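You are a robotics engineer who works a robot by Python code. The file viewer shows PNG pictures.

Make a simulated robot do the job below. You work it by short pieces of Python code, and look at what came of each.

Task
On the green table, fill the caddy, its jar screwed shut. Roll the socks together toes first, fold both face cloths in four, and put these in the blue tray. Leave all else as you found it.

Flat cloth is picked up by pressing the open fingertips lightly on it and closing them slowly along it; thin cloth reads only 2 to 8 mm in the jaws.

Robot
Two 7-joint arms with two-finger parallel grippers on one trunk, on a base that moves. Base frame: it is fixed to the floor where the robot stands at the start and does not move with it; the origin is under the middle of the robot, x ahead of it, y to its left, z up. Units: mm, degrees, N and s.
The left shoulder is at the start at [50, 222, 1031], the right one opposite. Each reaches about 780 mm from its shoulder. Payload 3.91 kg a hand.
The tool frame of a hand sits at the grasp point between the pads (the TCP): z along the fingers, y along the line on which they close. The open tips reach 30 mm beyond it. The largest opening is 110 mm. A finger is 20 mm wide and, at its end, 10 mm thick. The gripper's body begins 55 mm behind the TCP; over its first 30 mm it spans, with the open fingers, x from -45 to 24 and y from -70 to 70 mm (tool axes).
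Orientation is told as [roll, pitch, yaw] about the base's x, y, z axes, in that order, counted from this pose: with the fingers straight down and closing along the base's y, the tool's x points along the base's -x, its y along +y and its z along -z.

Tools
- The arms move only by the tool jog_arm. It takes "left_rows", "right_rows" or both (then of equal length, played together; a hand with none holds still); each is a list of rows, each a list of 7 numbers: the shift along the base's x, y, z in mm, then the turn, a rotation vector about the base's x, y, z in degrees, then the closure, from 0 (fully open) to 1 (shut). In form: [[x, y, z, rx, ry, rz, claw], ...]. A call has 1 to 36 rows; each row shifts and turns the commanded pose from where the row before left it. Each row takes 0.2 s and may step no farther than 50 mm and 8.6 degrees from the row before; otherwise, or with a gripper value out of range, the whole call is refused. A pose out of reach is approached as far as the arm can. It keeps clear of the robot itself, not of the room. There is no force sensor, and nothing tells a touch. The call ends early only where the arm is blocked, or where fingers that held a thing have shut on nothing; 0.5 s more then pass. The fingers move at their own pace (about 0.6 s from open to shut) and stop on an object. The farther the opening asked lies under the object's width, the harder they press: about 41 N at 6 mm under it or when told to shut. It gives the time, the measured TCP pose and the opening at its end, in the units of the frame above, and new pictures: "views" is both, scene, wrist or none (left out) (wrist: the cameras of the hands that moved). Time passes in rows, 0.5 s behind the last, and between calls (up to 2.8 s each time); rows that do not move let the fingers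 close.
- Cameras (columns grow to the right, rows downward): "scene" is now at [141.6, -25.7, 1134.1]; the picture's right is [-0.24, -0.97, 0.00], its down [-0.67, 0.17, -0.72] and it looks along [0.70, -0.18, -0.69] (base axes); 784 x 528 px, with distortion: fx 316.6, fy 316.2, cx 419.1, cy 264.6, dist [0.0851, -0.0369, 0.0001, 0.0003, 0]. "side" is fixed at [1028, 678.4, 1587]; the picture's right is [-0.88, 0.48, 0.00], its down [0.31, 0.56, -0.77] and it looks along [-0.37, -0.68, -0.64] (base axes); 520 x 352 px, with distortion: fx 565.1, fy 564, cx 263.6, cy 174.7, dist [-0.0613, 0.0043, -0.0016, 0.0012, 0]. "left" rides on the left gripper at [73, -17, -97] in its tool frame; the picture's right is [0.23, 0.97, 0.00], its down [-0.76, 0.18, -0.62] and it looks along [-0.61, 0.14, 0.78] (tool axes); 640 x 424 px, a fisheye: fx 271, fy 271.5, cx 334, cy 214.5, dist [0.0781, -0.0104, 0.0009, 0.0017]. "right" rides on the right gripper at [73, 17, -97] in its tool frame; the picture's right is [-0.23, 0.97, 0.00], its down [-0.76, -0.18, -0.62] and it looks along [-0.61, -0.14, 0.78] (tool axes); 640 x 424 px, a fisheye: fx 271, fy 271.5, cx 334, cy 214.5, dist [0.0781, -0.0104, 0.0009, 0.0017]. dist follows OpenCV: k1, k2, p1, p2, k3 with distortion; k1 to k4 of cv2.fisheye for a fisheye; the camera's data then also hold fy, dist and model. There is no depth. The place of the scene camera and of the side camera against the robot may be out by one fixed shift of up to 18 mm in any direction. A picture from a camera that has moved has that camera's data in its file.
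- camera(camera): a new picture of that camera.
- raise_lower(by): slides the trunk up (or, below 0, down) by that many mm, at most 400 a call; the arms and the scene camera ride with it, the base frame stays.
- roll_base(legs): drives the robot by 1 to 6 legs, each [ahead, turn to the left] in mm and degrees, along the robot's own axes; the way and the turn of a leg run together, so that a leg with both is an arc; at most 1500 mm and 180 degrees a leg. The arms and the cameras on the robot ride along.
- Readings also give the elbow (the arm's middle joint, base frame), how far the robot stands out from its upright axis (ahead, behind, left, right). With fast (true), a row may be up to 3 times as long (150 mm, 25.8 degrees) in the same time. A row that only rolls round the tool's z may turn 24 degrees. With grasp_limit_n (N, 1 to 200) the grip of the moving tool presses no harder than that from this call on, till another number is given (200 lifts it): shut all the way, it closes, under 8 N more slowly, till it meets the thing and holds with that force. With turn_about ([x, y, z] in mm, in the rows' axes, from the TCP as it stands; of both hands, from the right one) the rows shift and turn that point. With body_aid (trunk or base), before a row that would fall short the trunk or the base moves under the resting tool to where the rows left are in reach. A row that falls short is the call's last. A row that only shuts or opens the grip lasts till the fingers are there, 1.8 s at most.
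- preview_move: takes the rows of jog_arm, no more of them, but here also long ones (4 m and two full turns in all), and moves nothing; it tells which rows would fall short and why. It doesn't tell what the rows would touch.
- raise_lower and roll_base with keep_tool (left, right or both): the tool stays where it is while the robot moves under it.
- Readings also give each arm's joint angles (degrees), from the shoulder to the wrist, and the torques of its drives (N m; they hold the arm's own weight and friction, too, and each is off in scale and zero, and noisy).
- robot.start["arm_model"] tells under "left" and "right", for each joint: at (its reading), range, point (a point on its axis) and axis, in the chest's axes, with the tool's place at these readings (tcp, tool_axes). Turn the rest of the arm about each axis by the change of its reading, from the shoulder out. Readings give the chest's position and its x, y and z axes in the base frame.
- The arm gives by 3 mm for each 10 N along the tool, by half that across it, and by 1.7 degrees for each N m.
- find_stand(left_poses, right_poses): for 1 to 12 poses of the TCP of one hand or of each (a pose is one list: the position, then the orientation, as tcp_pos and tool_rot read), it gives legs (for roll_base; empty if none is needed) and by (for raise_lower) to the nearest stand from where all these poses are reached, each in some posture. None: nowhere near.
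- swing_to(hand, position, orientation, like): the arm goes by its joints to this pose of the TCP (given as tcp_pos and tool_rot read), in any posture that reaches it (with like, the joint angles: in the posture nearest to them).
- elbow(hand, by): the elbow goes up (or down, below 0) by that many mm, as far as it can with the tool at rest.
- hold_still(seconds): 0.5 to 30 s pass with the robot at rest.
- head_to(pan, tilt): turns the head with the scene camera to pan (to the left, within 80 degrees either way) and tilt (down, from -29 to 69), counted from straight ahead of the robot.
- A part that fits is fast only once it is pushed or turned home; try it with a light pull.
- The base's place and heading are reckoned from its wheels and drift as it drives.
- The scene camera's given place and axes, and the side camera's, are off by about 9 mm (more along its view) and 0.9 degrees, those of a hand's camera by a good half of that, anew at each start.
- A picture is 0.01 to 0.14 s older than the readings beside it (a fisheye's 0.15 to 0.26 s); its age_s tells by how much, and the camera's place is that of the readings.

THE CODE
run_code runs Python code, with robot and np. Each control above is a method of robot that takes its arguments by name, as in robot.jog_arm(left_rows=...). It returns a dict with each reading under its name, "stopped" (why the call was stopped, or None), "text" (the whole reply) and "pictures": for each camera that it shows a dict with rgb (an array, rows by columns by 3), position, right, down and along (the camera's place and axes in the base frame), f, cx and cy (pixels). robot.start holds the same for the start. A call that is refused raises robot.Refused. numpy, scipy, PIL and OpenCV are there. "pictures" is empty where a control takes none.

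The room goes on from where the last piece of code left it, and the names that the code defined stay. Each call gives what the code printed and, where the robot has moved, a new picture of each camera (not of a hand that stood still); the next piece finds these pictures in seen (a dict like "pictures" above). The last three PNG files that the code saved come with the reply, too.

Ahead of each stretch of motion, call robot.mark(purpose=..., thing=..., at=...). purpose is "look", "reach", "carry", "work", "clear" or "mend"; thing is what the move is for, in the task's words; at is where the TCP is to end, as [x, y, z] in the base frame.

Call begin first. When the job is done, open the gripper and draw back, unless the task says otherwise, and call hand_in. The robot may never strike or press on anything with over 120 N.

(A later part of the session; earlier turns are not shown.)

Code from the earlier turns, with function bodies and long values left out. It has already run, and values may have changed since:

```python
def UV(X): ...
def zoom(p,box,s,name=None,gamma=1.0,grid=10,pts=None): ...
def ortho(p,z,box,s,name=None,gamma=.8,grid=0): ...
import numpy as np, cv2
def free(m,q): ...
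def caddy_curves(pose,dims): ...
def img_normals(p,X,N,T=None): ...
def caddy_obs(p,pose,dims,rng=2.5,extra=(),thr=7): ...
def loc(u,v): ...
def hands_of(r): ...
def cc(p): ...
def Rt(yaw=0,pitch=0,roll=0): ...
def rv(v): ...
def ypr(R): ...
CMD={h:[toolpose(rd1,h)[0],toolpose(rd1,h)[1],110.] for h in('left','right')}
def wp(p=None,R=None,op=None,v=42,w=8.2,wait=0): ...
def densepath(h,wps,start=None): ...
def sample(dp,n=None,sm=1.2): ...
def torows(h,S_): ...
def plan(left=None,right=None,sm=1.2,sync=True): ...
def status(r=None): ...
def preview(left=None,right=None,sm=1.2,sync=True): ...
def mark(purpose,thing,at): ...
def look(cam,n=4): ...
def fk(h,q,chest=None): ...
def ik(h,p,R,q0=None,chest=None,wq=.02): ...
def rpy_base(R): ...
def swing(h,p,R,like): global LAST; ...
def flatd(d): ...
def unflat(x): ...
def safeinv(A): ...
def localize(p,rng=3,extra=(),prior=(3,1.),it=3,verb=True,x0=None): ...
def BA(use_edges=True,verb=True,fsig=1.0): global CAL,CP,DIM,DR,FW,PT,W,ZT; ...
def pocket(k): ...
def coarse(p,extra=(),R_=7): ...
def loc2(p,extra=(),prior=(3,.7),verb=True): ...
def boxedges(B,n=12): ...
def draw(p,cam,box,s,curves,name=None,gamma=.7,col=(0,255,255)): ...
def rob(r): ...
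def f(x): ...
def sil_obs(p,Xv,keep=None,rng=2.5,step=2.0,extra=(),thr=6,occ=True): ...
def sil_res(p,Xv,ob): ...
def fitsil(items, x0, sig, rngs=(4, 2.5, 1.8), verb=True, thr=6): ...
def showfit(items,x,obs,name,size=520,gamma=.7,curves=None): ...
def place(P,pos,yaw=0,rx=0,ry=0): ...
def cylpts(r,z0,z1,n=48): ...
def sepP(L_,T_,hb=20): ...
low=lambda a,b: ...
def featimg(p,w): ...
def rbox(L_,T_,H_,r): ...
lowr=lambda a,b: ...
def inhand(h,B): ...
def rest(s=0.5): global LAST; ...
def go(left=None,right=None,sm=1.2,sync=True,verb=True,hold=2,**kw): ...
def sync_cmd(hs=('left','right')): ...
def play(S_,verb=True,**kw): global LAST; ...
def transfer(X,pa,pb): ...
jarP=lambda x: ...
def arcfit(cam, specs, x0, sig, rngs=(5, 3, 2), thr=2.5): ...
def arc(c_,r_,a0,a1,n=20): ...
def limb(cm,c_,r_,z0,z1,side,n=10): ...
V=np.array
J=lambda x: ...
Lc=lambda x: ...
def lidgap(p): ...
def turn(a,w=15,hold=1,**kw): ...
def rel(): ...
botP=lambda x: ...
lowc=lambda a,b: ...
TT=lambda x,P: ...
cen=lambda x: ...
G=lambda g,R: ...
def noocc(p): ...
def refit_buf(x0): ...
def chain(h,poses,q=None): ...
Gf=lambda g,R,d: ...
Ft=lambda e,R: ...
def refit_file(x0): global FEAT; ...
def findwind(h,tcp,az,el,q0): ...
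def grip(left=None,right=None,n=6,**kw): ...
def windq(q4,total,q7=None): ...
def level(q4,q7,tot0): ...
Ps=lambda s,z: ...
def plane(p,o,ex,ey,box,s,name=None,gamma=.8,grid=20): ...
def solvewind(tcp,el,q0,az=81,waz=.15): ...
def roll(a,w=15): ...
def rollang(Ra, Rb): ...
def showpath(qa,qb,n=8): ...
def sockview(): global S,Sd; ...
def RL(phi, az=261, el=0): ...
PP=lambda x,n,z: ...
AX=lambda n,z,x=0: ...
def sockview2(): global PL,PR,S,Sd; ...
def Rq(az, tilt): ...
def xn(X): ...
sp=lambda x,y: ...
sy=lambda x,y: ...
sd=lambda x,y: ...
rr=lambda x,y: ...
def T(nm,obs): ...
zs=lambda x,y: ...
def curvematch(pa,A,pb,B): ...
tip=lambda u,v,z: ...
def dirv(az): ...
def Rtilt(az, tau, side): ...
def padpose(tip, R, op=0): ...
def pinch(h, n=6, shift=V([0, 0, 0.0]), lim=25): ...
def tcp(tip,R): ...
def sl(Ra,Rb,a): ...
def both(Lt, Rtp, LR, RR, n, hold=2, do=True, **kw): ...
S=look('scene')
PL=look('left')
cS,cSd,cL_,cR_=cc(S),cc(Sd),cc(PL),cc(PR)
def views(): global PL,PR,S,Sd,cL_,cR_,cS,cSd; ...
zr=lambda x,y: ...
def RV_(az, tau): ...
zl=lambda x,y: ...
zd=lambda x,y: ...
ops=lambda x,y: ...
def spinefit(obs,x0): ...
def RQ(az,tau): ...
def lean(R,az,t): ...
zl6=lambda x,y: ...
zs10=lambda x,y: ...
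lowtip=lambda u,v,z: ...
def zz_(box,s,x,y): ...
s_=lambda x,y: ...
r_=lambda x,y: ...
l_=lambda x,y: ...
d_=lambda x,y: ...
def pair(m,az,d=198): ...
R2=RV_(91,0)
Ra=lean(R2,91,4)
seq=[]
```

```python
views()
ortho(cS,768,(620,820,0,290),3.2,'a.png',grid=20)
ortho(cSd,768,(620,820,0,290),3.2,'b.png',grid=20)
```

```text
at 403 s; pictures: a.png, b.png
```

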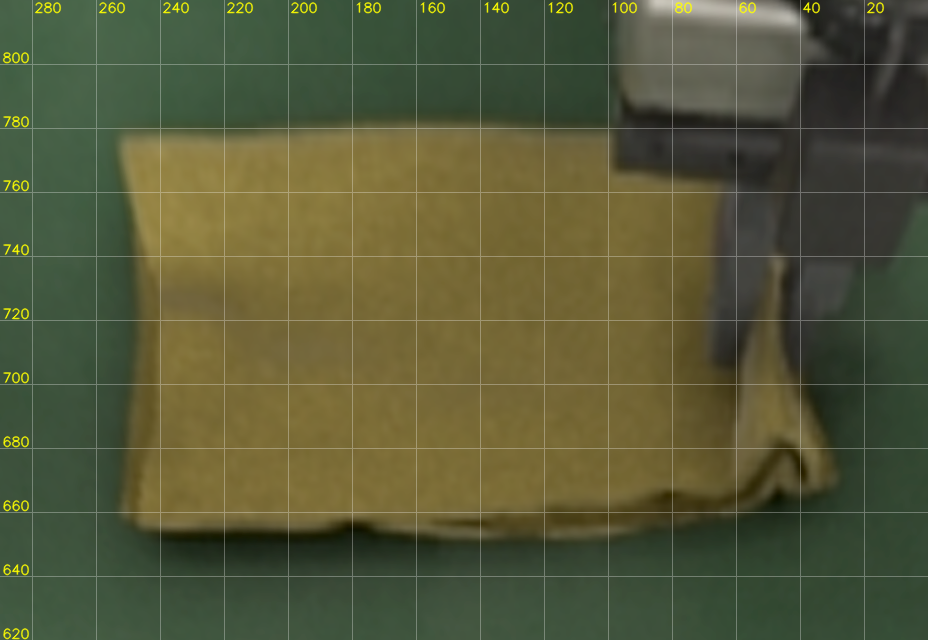

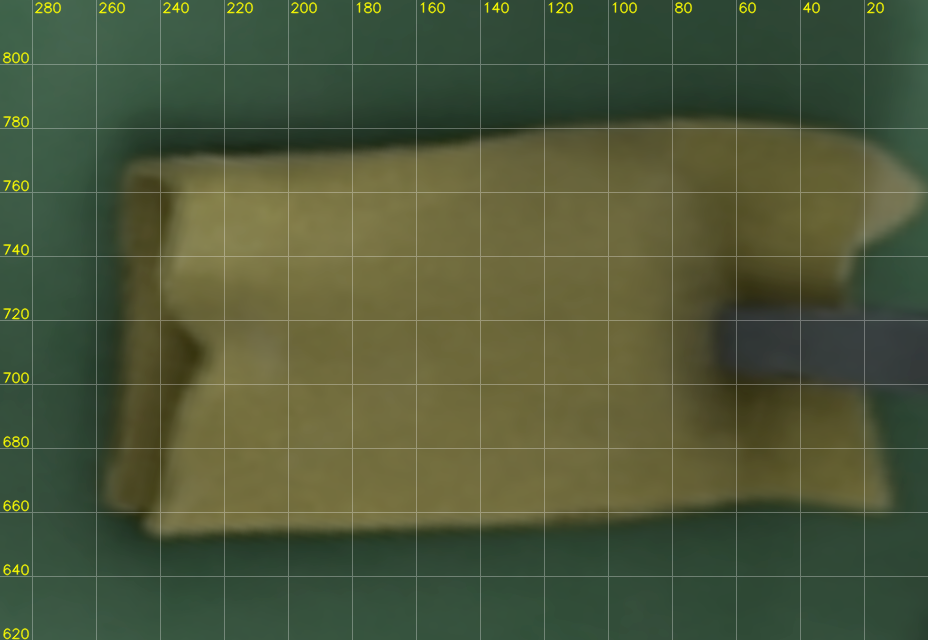

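```python
R3=RV_(92,0)
tips=[(714,80,806),(713,113,841),(712,150,854),(711,184,838),(710,205,808),(709,211,787)]
Rs=[lean(R3,-88,a) for a in (-2,8,22,35,44,48)]
chain('left',[(tcp(t,R),R) for t,R in zip(tips,Rs)])
mark('work','yellow face cloth',tcp(tips[-1],Rs[-1]))
try: both(tips,None,Rs,None,15,hold=1)
except RuntimeError as e: print(e)
views()
zoom(S,(290,200,420,310),7,'a.png',gamma=.7)
zoom(PL,(180,10,500,250),3,'b.png',gamma=.7)
ortho(cS,768,(620,820,80,300),3.6,'c.png',grid=20)
```

```text
[714.  79. 836.] [  84.    8. -102.   79.  -94.   78.   74.] 0.0 elbow [ 608.  331. 1097.] wrist [ 714.   72. 1026.]
[713. 117. 871.] [ 85.  22. -98.  91. -92.  73.  71.] 0.0 elbow [ 594.  403. 1107.] wrist [ 712.  144. 1059.]
[712. 161. 882.] [ 81.  38. -93.  99. -87.  64.  61.] 0.0 elbow [ 556.  474. 1094.] wrist [ 709.  232. 1058.]
[710. 201. 863.] [ 72.  49. -88.  99. -78.  54.  43.] 0.0 elbow [ 513.  518. 1069.] wrist [ 707.  310. 1018.]
[709. 226. 830.] [ 62.  53. -83.  94. -68.  50.  25.] 0.0 elbow [ 487.  531. 1042.] wrist [705. 358. 966.]
[708. 233. 807.] [ 56.  52. -80.  90. -62.  49.  15.] 0.0 elbow [ 478.  530. 1026.] wrist [703. 374. 934.]
[(24, np.float64(7.4))] every row is in reach
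L [708.4 232.9 807.4] ypr [-178.1   -0.1   47.9] op 6.8 | err [ 0.2 -0.4  0.3] [ 0.1  0.1 -0.1] | q [58, 52, -82, 90, -61, 48, 15] tq [9.46, 3.73, 7.9, 3.31, 0.55, -0.09, -0.03]
R [ 734.3 -175.2  940.2] ypr [-75.1  -0.1   0. ] op 25.8 | err [-0.7 -0.2  0.2] [-0.1 -0.  -0.1] | q [109, 49, -117, 96, -79, 77, -62] tq [10.79, -1.93, 5.48, -0.57, 0.04, 0.03, -0.07]
t 406.6 chest [ 263.6   84.1 1131.9] stopped: None
at 407 s; pictures: scene, left, side, a.png, b.png, c.png
```

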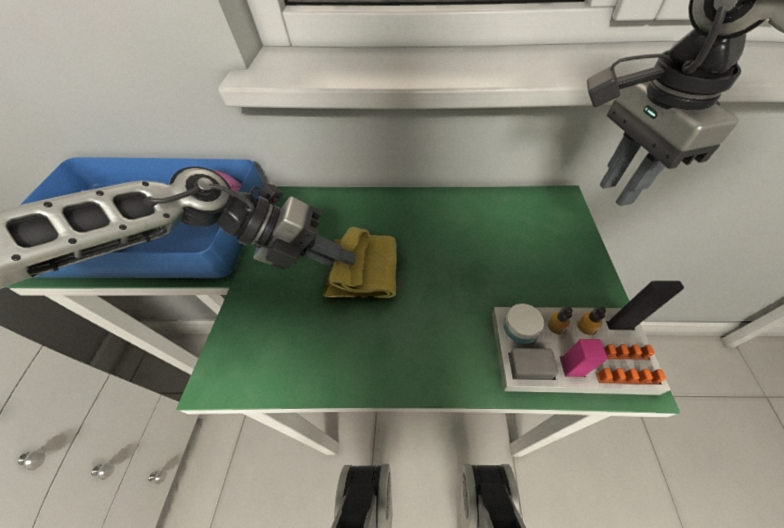

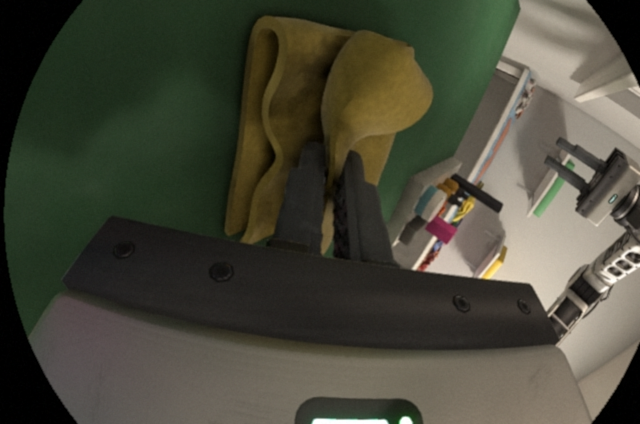

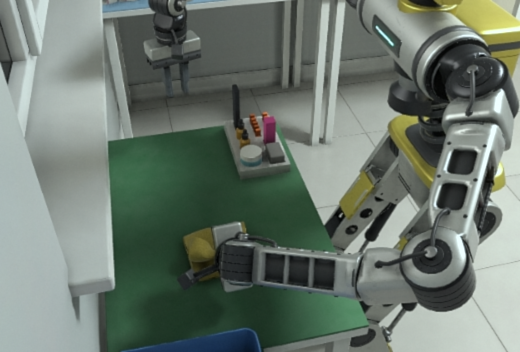

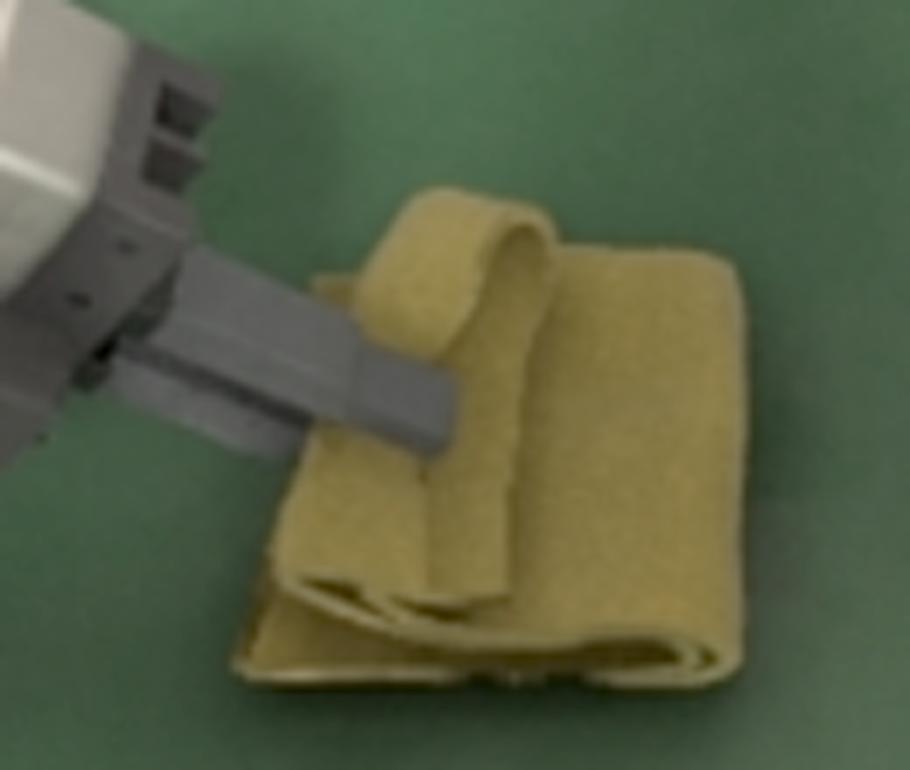

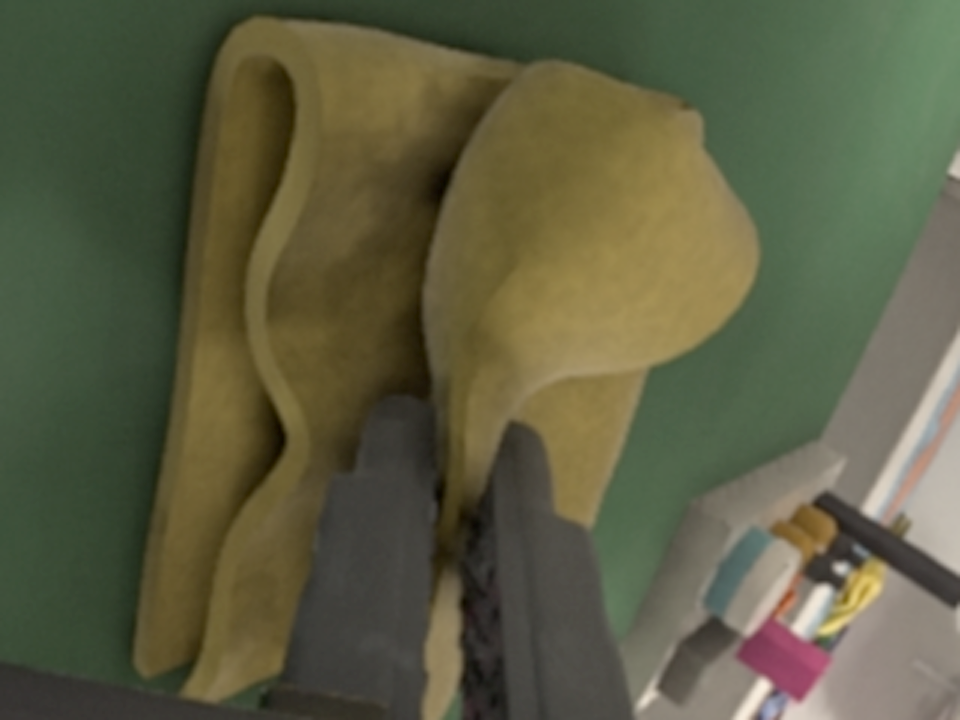

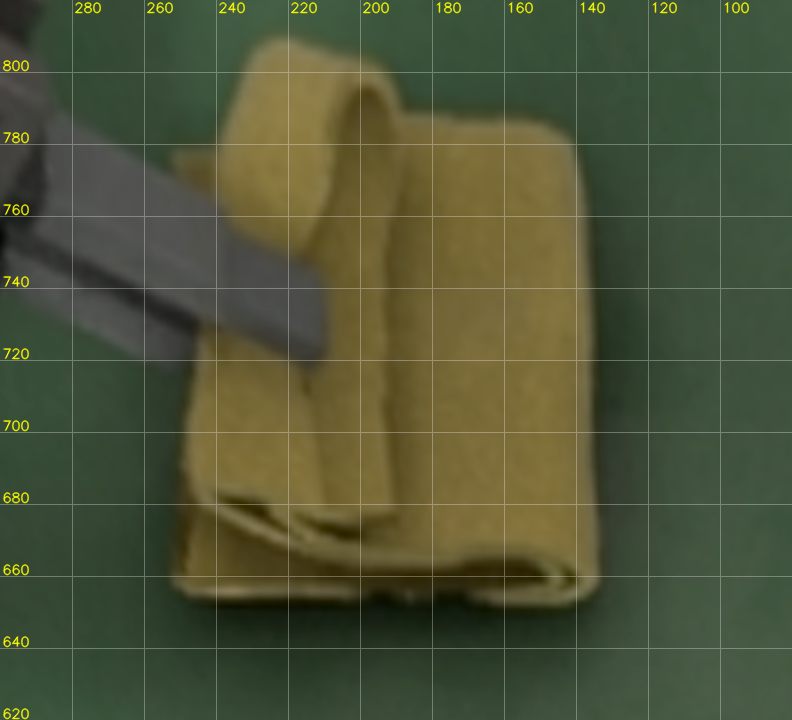

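```python
p0,R0,_=CMD['left'];ax_=-R0[:,2];up_=np.cross(dirv(2),ax_);up_*=np.sign(up_[2]);print(ax_,up_)
mark('clear','yellow face cloth',tcp((708,262,862),lean(R3,-88,32)))
seq=[(p0+up_*(op-7)/2,R0,op) for op in (16,26,36,44)]
play({'left':seq},views='none',verb=False)
p1=CMD['left'][0].copy()
Re=lean(R3,-88,36)
go(left=[wp(p=p1+ax_*30+V([0,4,0]),v=10),wp(p=p1+ax_*60+V([0,8,0]),v=16),wp(p=p1+ax_*75+V([0,4,12]),R=Re,v=20)],sm=.8,hold=1)
views()
zoom(S,(290,200,420,310),7,'a.png',gamma=.7)
zoom(PL,(140,10,460,250),3,'b.png',gamma=.7)
ortho(cS,772,(620,820,80,300),3.6,'c.png',grid=20)
```

```text
[-0.03  0.74  0.67] [ 0.02 -0.67  0.74]
L [706.4 280.7 884. ] ypr [-177.9    0.1   36.1] op 44.1 | err [-0.3  0.1  1. ] [-0.1 -0.1  0.1] | q [71, 60, -83, 99, -70, 60, 31] tq [8.95, 2.82, 8.5, 1.84, 0.48, -0.28, -0.13]
R [ 734.3 -175.1  940.2] ypr [-75.1  -0.1   0. ] op 25.8 | err [-0.7 -0.1  0.2] [-0.1 -0.  -0.1] | q [109, 49, -117, 96, -79, 77, -62] tq [11.11, -1.68, 5.47, -0.55, 0.06, 0.02, -0.07]
t 409.9 chest [ 263.5   84.3 1131.9] stopped: None
at 410 s; pictures: scene, left, side, a.png, b.png, c.png
```

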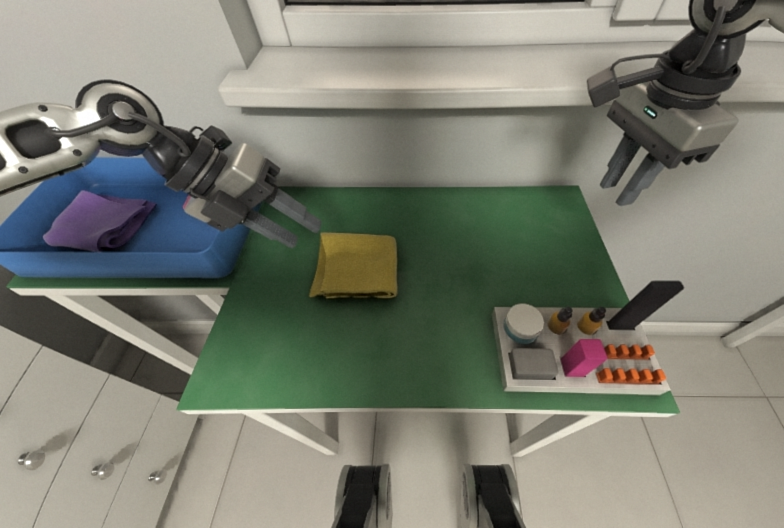

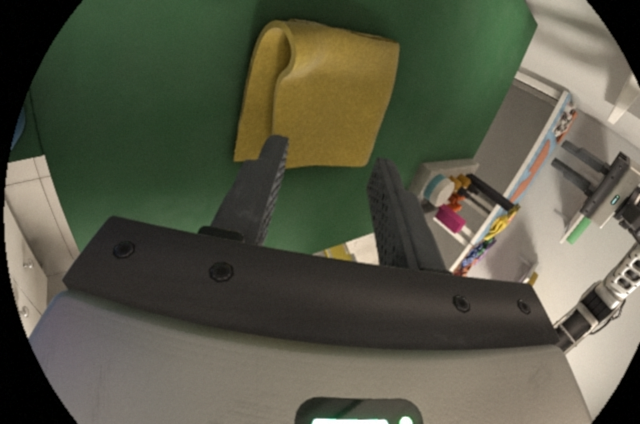

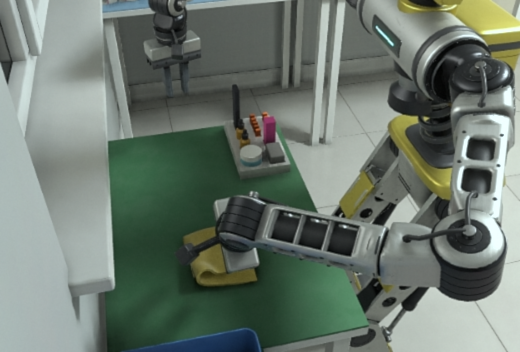

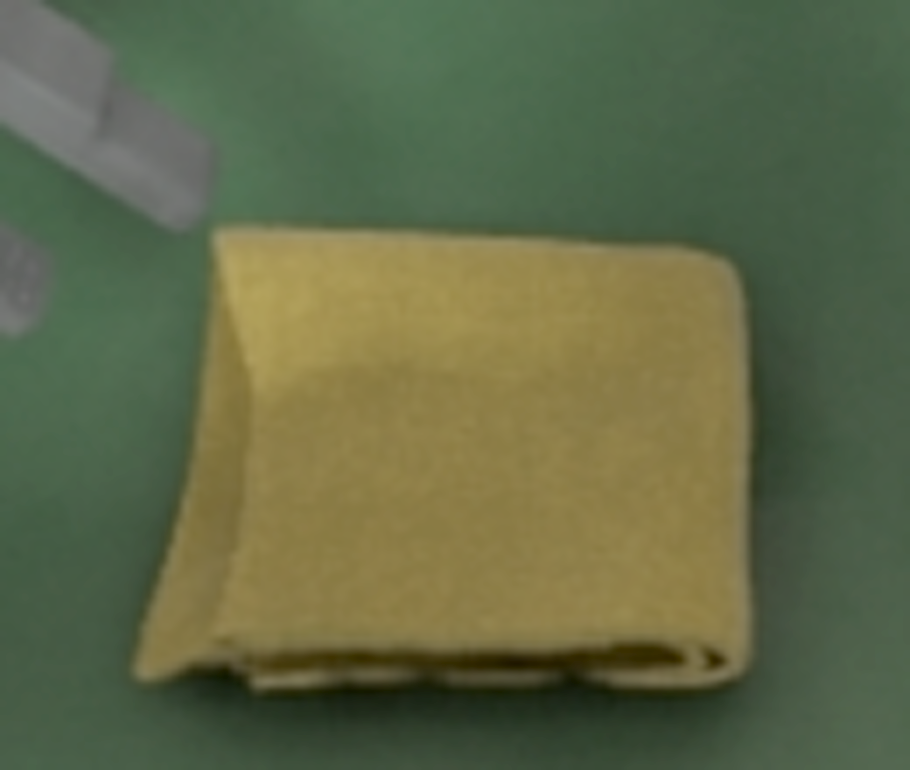

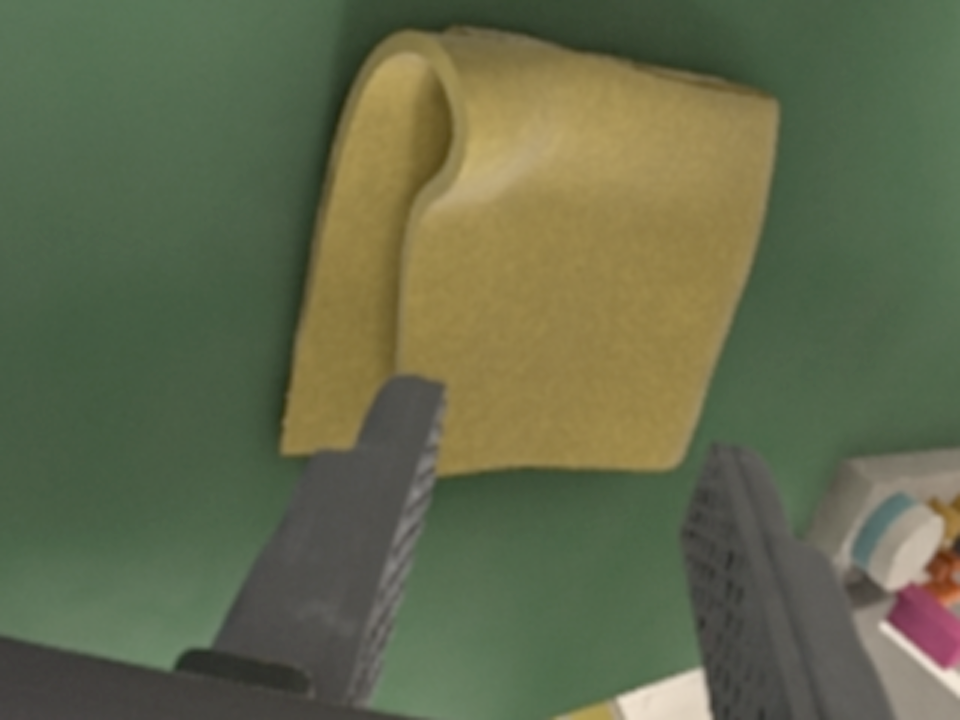

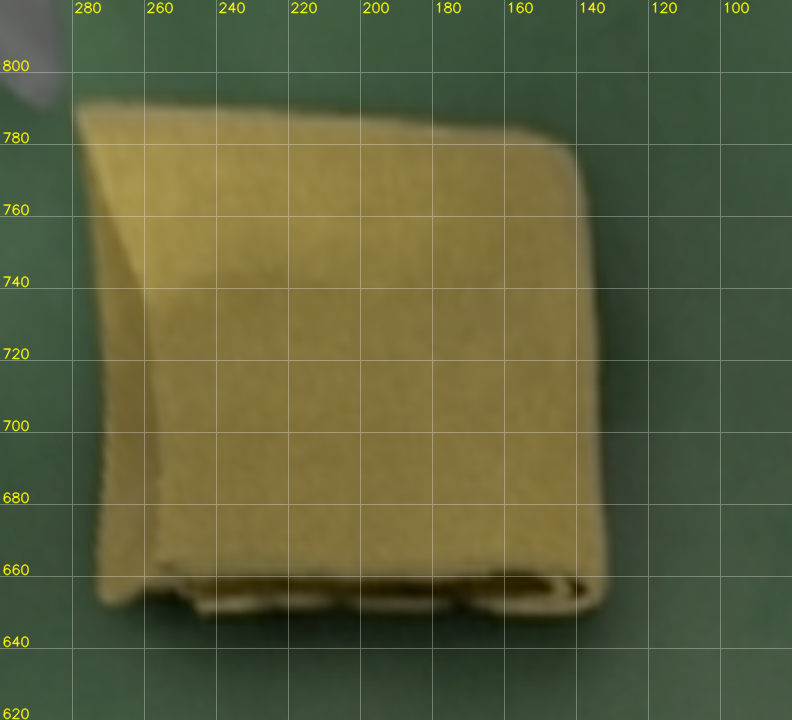

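```python
Rg=RV_(92,11)
mark('reach','yellow face cloth',tcp((714,142,769.5),Rg))
Lw=[wp(p=tcp((711,190,850),RV_(92,-10)),R=RV_(92,-10),op=42,w=7.5),wp(p=tcp((714,141,806),Rg),R=Rg,w=7.5,v=26)]
go(left=Lw,hold=1)
views()
ortho(cL_,772,(640,800,80,290),4.2,'a.png',grid=10)
zoom(S,(330,200,440,310),8,'b.png',gamma=.7)
ortho(cS,790,(690,950,400,660),3.2,'c.png',grid=20)
```

```text
L [713.8 135.1 835.8] ypr [-177.8    0.1  -11.1] op 44.1 | err [-0.4 -0.2  0.4] [ 0.1 -0.1  0.2] | q [84, 13, -102, 83, -98, 86, 74] tq [11.85, -0.35, 8.18, 0.63, -0.04, 0.2, -0.05]
R [ 734.4 -175.   940.3] ypr [-75.   -0.1   0. ] op 25.8 | err [-0.6  0.   0.3] [-0.1 -0.   0. ] | q [109, 49, -117, 96, -79, 77, -62] tq [10.72, -1.19, 5.43, -0.57, 0.05, 0.02, -0.08]
t 412.0 chest [ 263.5   84.3 1132.7] stopped: None
at 412 s; pictures: scene, left, side, a.png, b.png, c.png
```

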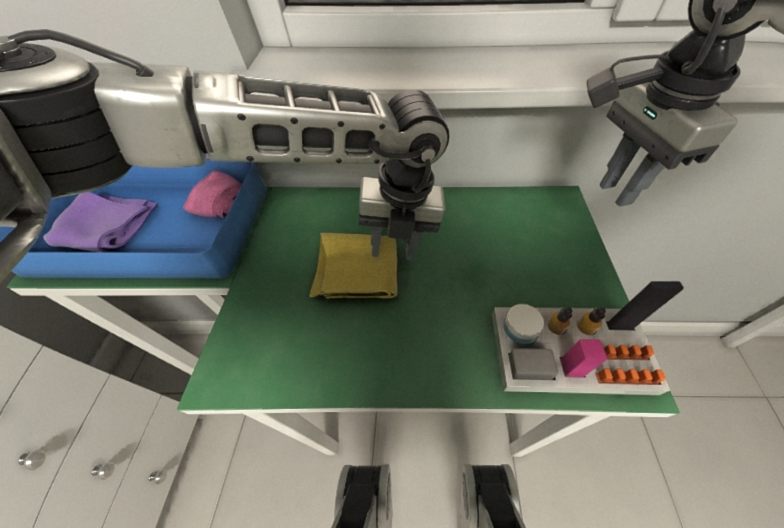

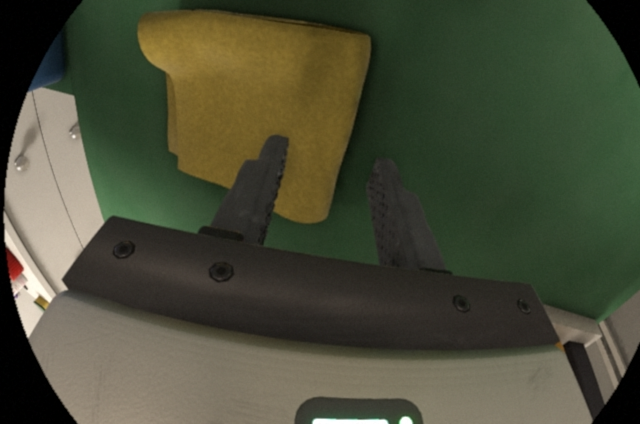

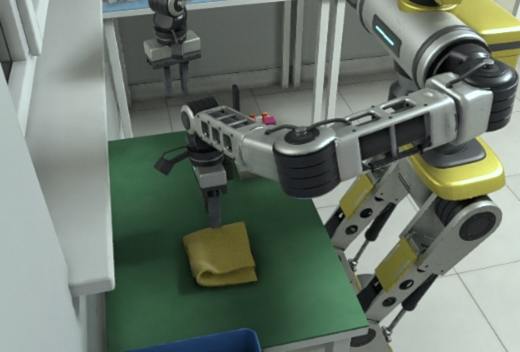

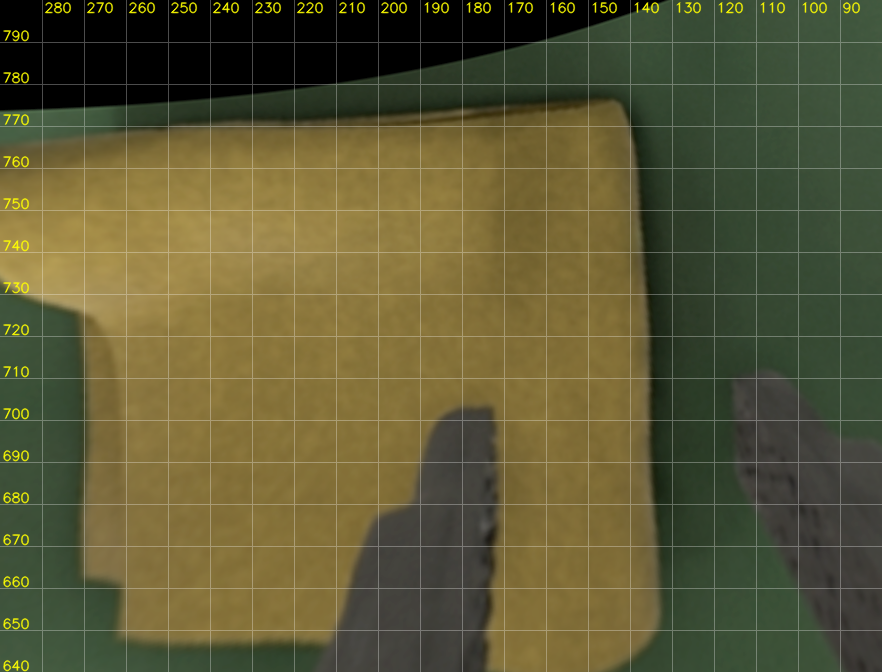

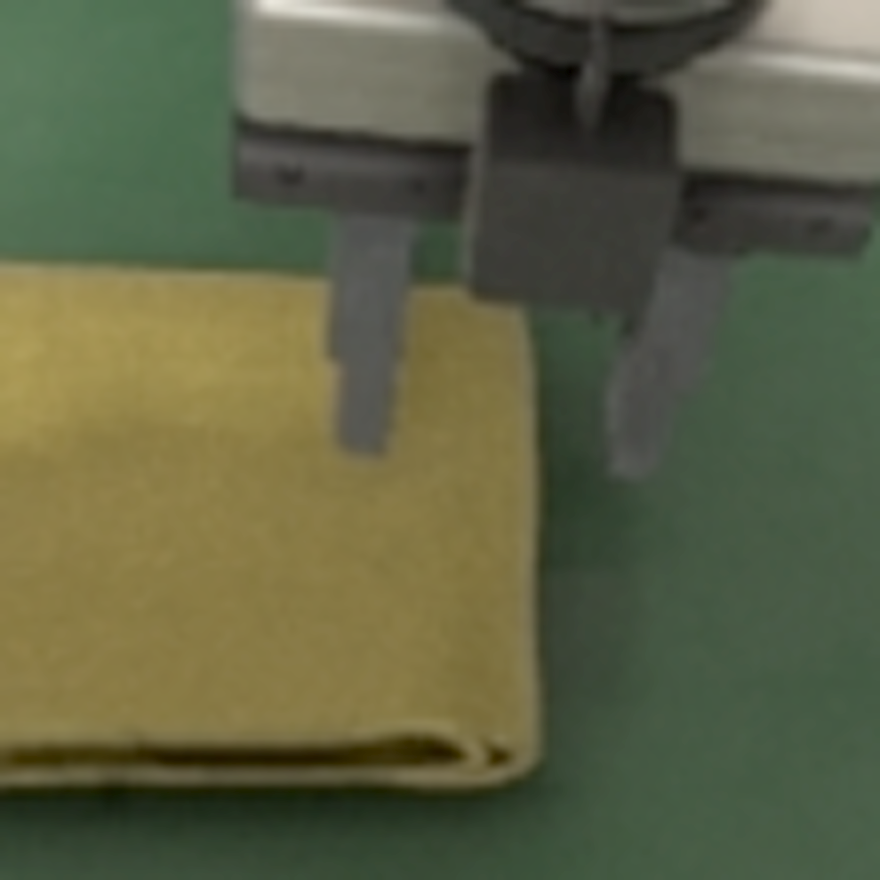

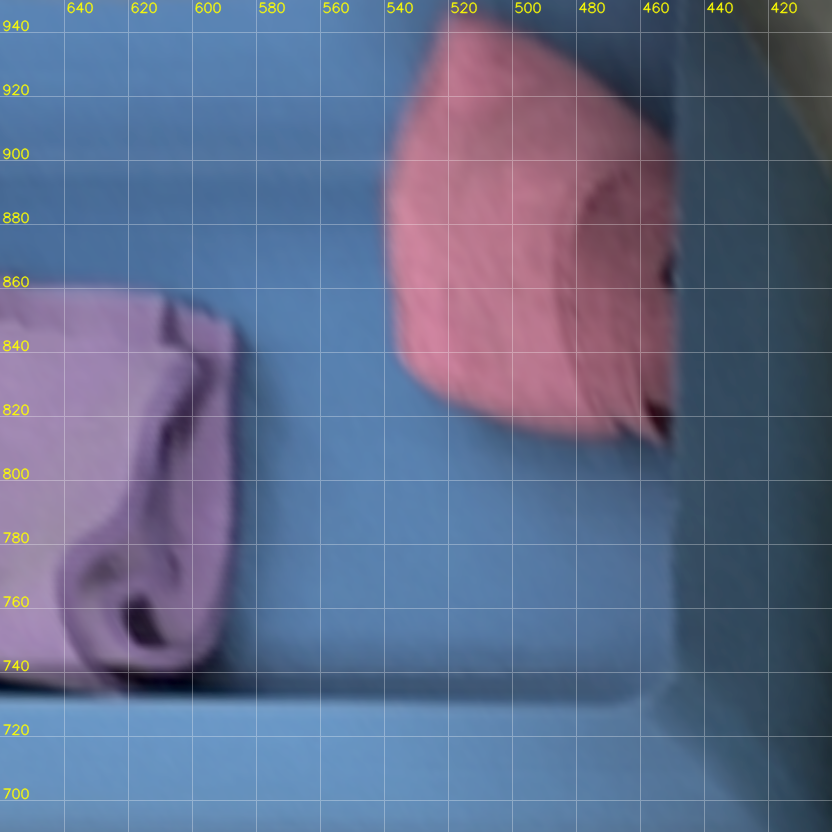

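```python
Rg=RV_(93,11)
go(left=[wp(p=tcp((712,142,778),Rg),R=Rg,v=13),wp(p=tcp((712,142,769),Rg),v=5)],sm=.6,hold=1)
CMD['left'][2]=44.
pinch('left',6,dirv(93)*16+V([0,0,1.9]),lim=20)
status()
views()
zoom(PL,(200,30,440,250),4,'a.png',gamma=.7)
zoom(S,(320,210,430,310),8,'b.png',gamma=.7)
```

```text
L [712.2 135.4 799.3] ypr [-177.     0.1  -11.1] op 44.1 | err [-0.1 -0.9  0.9] [ 0.1 -0.1  0. ] | q [80, 12, -104, 80, -101, 83, 74] tq [11.3, -0.62, 6.72, 0.36, -0.15, 0.19, -0.05]
R [ 734.2 -175.2  940.3] ypr [-75.1  -0.1   0. ] op 25.8 | err [-0.8 -0.2  0.3] [-0.1 -0.  -0.1] | q [109, 49, -117, 96, -79, 77, -62] tq [10.92, -1.72, 5.39, -0.52, 0.04, 0.02, -0.06]
t 413.3 chest [ 263.3   84.2 1132.7] stopped: None
L [711.4 151.2 802. ] ypr [-177.2    0.2  -10.8] op 12.9 | err [-0.  -1.   1.7] [-0.2 -0.2 -0.2] | q [80, 15, -104, 83, -101, 82, 74] tq [10.89, 0.81, 6.44, 0.85, -0.1, 0.25, -0.06]
R [ 734.1 -175.2  940.3] ypr [-75.1  -0.1   0. ] op 25.8 | err [-0.9 -0.2  0.3] [-0.1 -0.  -0.1] | q [109, 49, -117, 96, -79, 77, -62] tq [11.07, -1.57, 5.49, -0.48, 0.03, 0.02, -0.07]
t 415.0 chest [ 263.2   84.2 1132.7] stopped: None
at 415 s; pictures: scene, left, side, a.png, b.png
```

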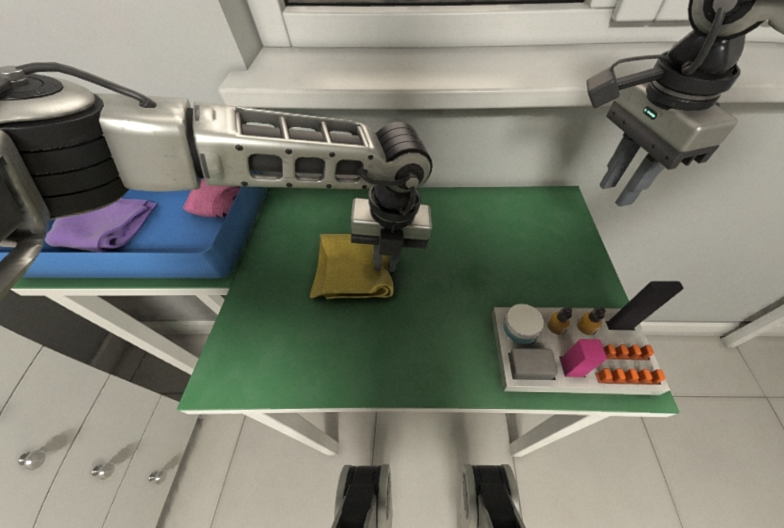

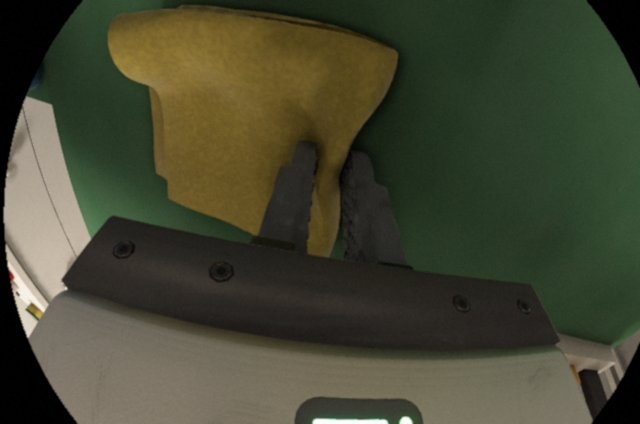

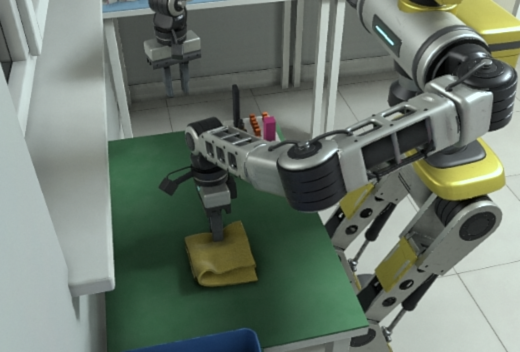

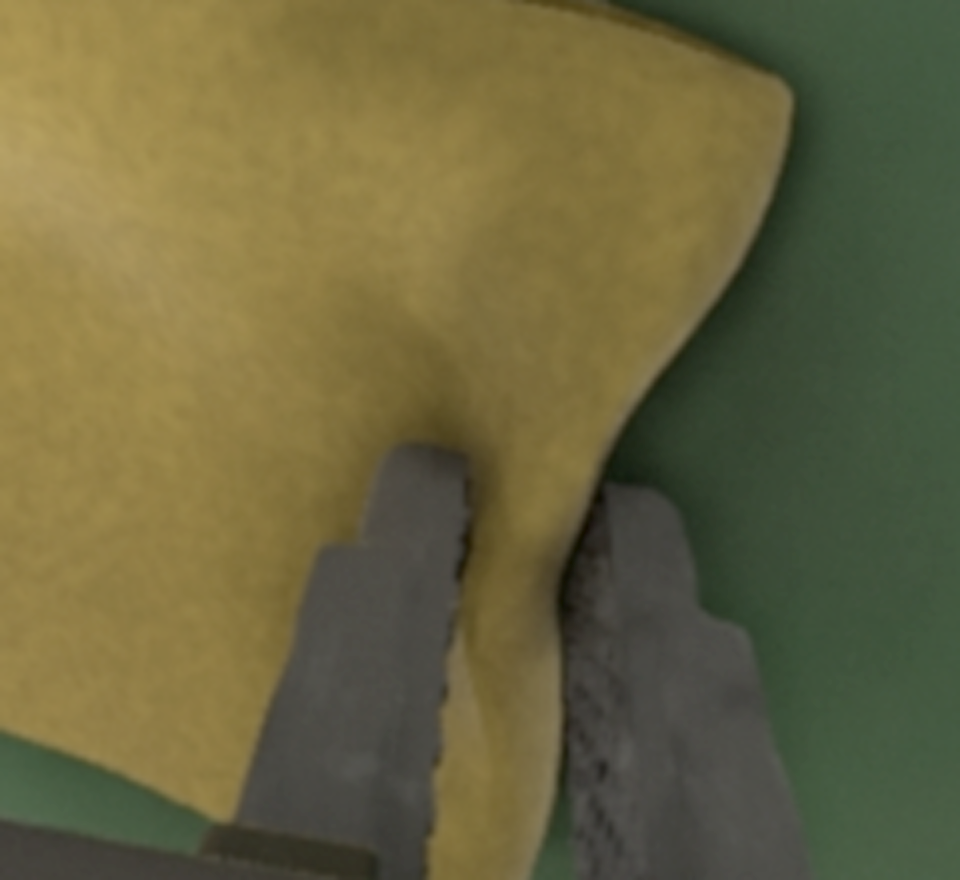

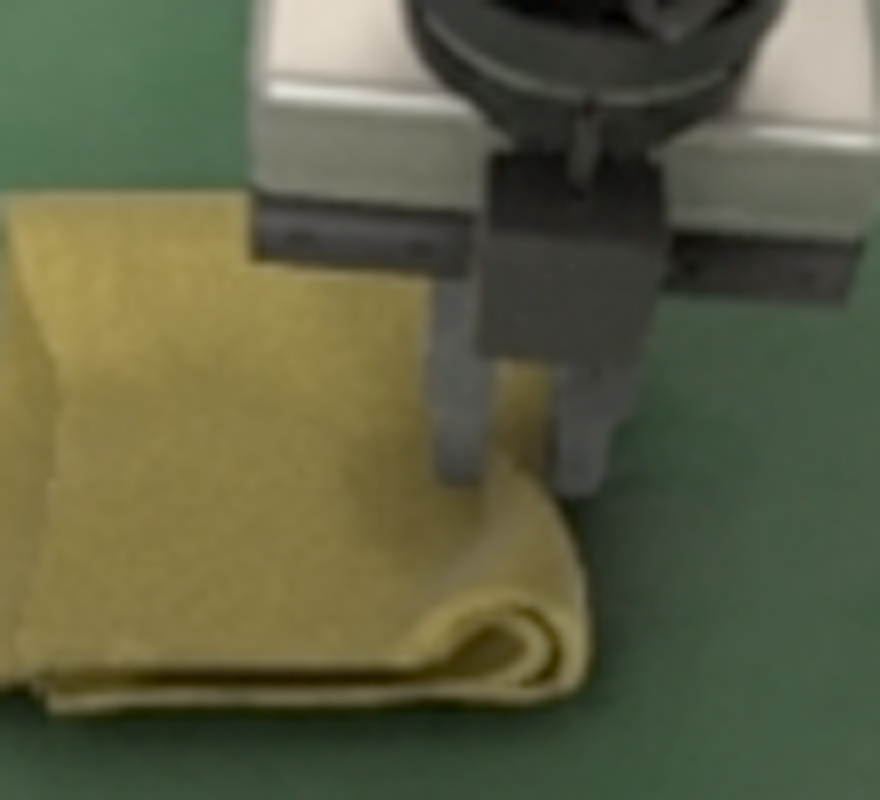

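```python
mark('carry','yellow face cloth',tcp((769,500,779),RV_(90,12)))
p0,R0,_=CMD['left']
Rm=RV_(92,18)
try: go(left=[wp(p=p0+V([0,0,5]),v=2.5),wp(p=tcp((712,168,812),Rm),R=Rm,v=12)],sm=.6,hold=1)
except RuntimeError as e: print(e)
views()
zoom(PL,(140,10,440,250),3.2,'a.png',gamma=.7)
zoom(S,(300,200,420,310),8,'b.png',gamma=.7)
```

```text
L [712.4 158.  841.5] ypr [-177.7   -0.2  -18.2] op 8.7 | err [ 0.1 -0.7  1. ] [0.2 0.2 0.3] | q [85, 13, -104, 83, -98, 92, 74] tq [11.59, -0.59, 7.63, 0.0, -0.14, 0.36, 0.01]
R [ 734.3 -175.1  940.3] ypr [-75.1  -0.1   0. ] op 25.8 | err [-0.7 -0.1  0.3] [-0.1 -0.  -0.1] | q [109, 49, -117, 96, -79, 77, -62] tq [10.92, -1.5, 5.45, -0.55, 0.04, 0.03, -0.06]
t 416.9 chest [ 263.5   84.2 1132.7] stopped: None
at 417 s; pictures: scene, left, side, a.png, b.png
```

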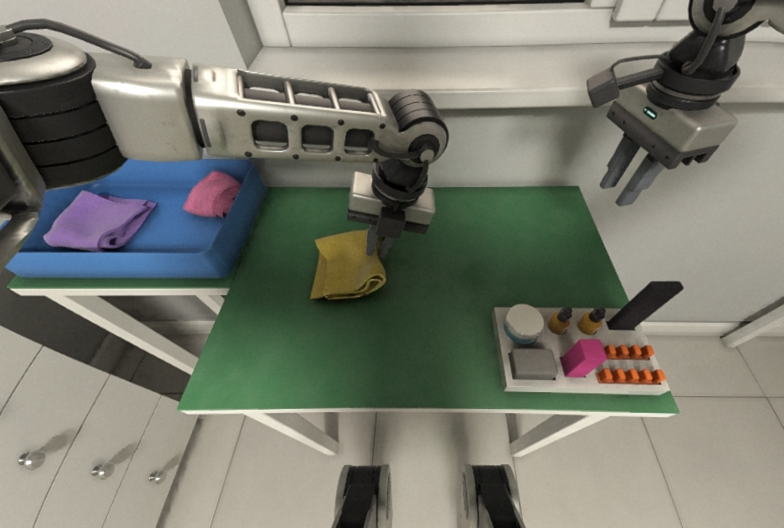

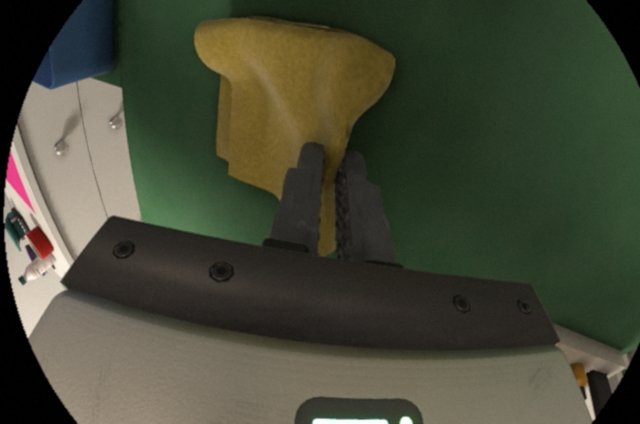

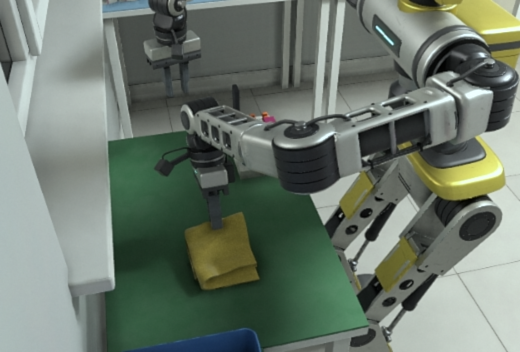

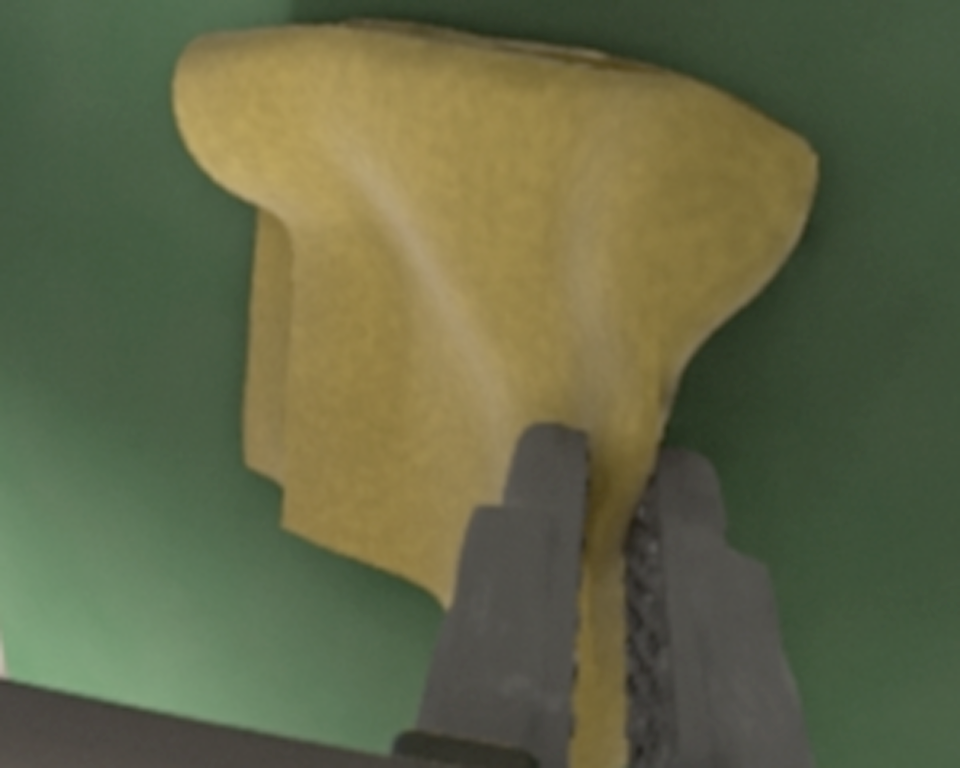

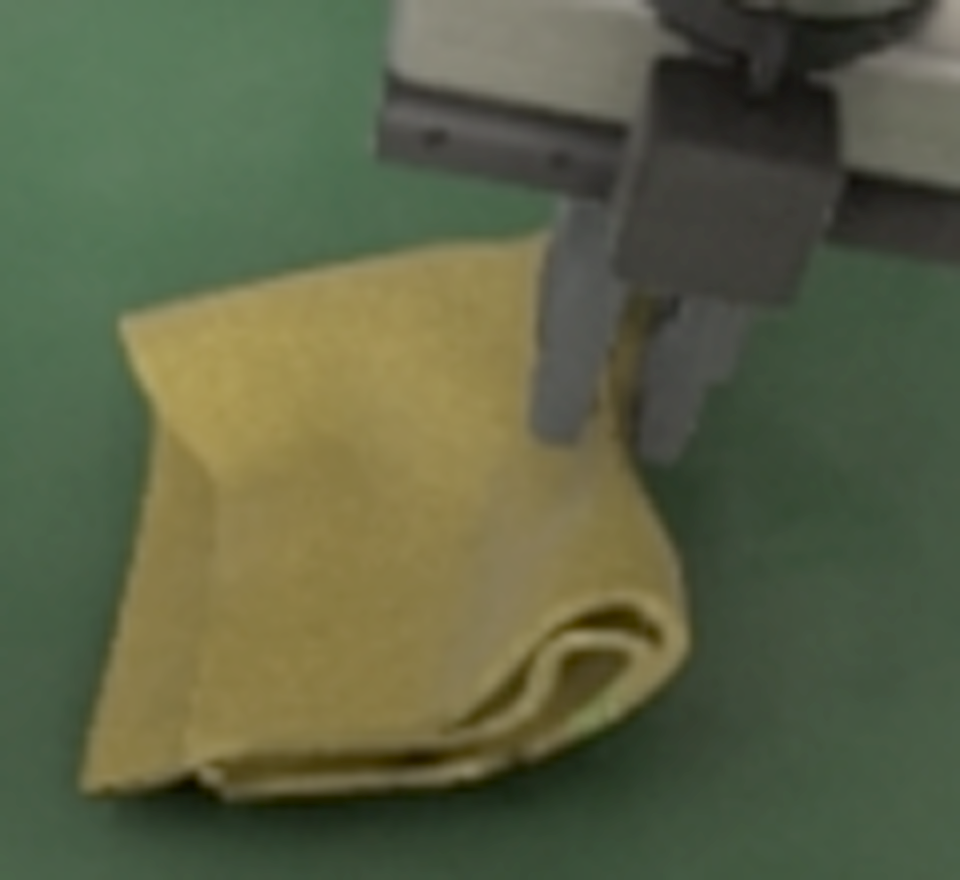

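```python
tips=[(715,210,868),(728,275,940),(750,390,975),(765,500,968),(768,560,925)]
Rs=[RV_(92,a) for a in (22,24,26,30,35)]
chain('left',[(tcp(t,R),R) for t,R in zip(tips,Rs)])
chain('left',[(tcp(t,RV_(91.5,a)),RV_(91.5,a)) for t,a in (((768,590,895),42),((768,555,863),40),((768,500,803),21),((768,485,779),10))])
try: both(tips,None,Rs,None,17,hold=2)
except RuntimeError as e: print(e)
views()
zoom(S,(60,110,280,290),4.2,'a.png',gamma=.8)
zoom(PL,(140,0,520,250),2.5,'b.png',gamma=.7)
```

```text
[715. 199. 896.] [  91.   19. -103.   89.  -95.   98.   72.] 0.0 elbow [ 601.  384. 1136.] wrist [ 718.  128. 1072.]
[728. 263. 967.] [ 100.   28. -101.   92.  -92.  105.   64.] 0.0 elbow [ 581.  430. 1174.] wrist [ 731.  186. 1141.]
[ 750.  377. 1002.] [ 105.   41. -104.   90.  -96.  106.   47.] 0.0 elbow [ 542.  490. 1188.] wrist [ 753.  294. 1173.]
[766. 485. 994.] [ 105.   50. -108.   83. -105.  101.   32.] 0.0 elbow [ 513.  522. 1181.] wrist [ 769.  390. 1159.]
[769. 543. 950.] [ 101.   52. -113.   79. -112.   94.   28.] 0.0 elbow [ 507.  531. 1163.] wrist [ 772.  434. 1105.]
[769. 570. 917.] [ 100.   50. -121.   77. -116.   89.   31.] 0.0 elbow [ 514.  526. 1157.] wrist [ 772.  443. 1058.]
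[769. 536. 886.] [  96.   47. -120.   77. -114.   88.   36.] 0.0 elbow [ 526.  515. 1145.] wrist [ 772.  414. 1032.]
[768. 489. 831.] [  89.   48. -114.   76. -103.   77.   33.] 0.0 elbow [ 523.  518. 1122.] wrist [ 770.  421. 1008.]
[768. 480. 809.] [  85.   50. -110.   72.  -95.   71.   26.] 0.0 elbow [ 515.  525. 1109.] wrist [769. 447. 996.]
[(37, np.float64(1.6))] every row is in reach
L [768.6 542.  949.6] ypr [-178.1   -0.1  -35. ] op 8.0 | err [-0.  -0.8  0. ] [-0.   0.1 -0.1] | q [104, 51, -117, 79, -109, 93, 29] tq [11.52, -1.23, 7.24, -1.35, -0.59, 0.39, 0.05]
R [ 734.3 -175.1  940.3] ypr [-75.1  -0.1   0. ] op 25.8 | err [-0.7 -0.1  0.3] [-0.1 -0.  -0.1] | q [109, 49, -117, 96, -79, 77, -62] tq [10.87, -1.91, 5.4, -0.6, 0.03, 0.02, -0.07]
t 420.8 chest [ 263.5   84.2 1132.6] stopped: None
at 422 s; pictures: scene, left, side, a.png, b.png
```

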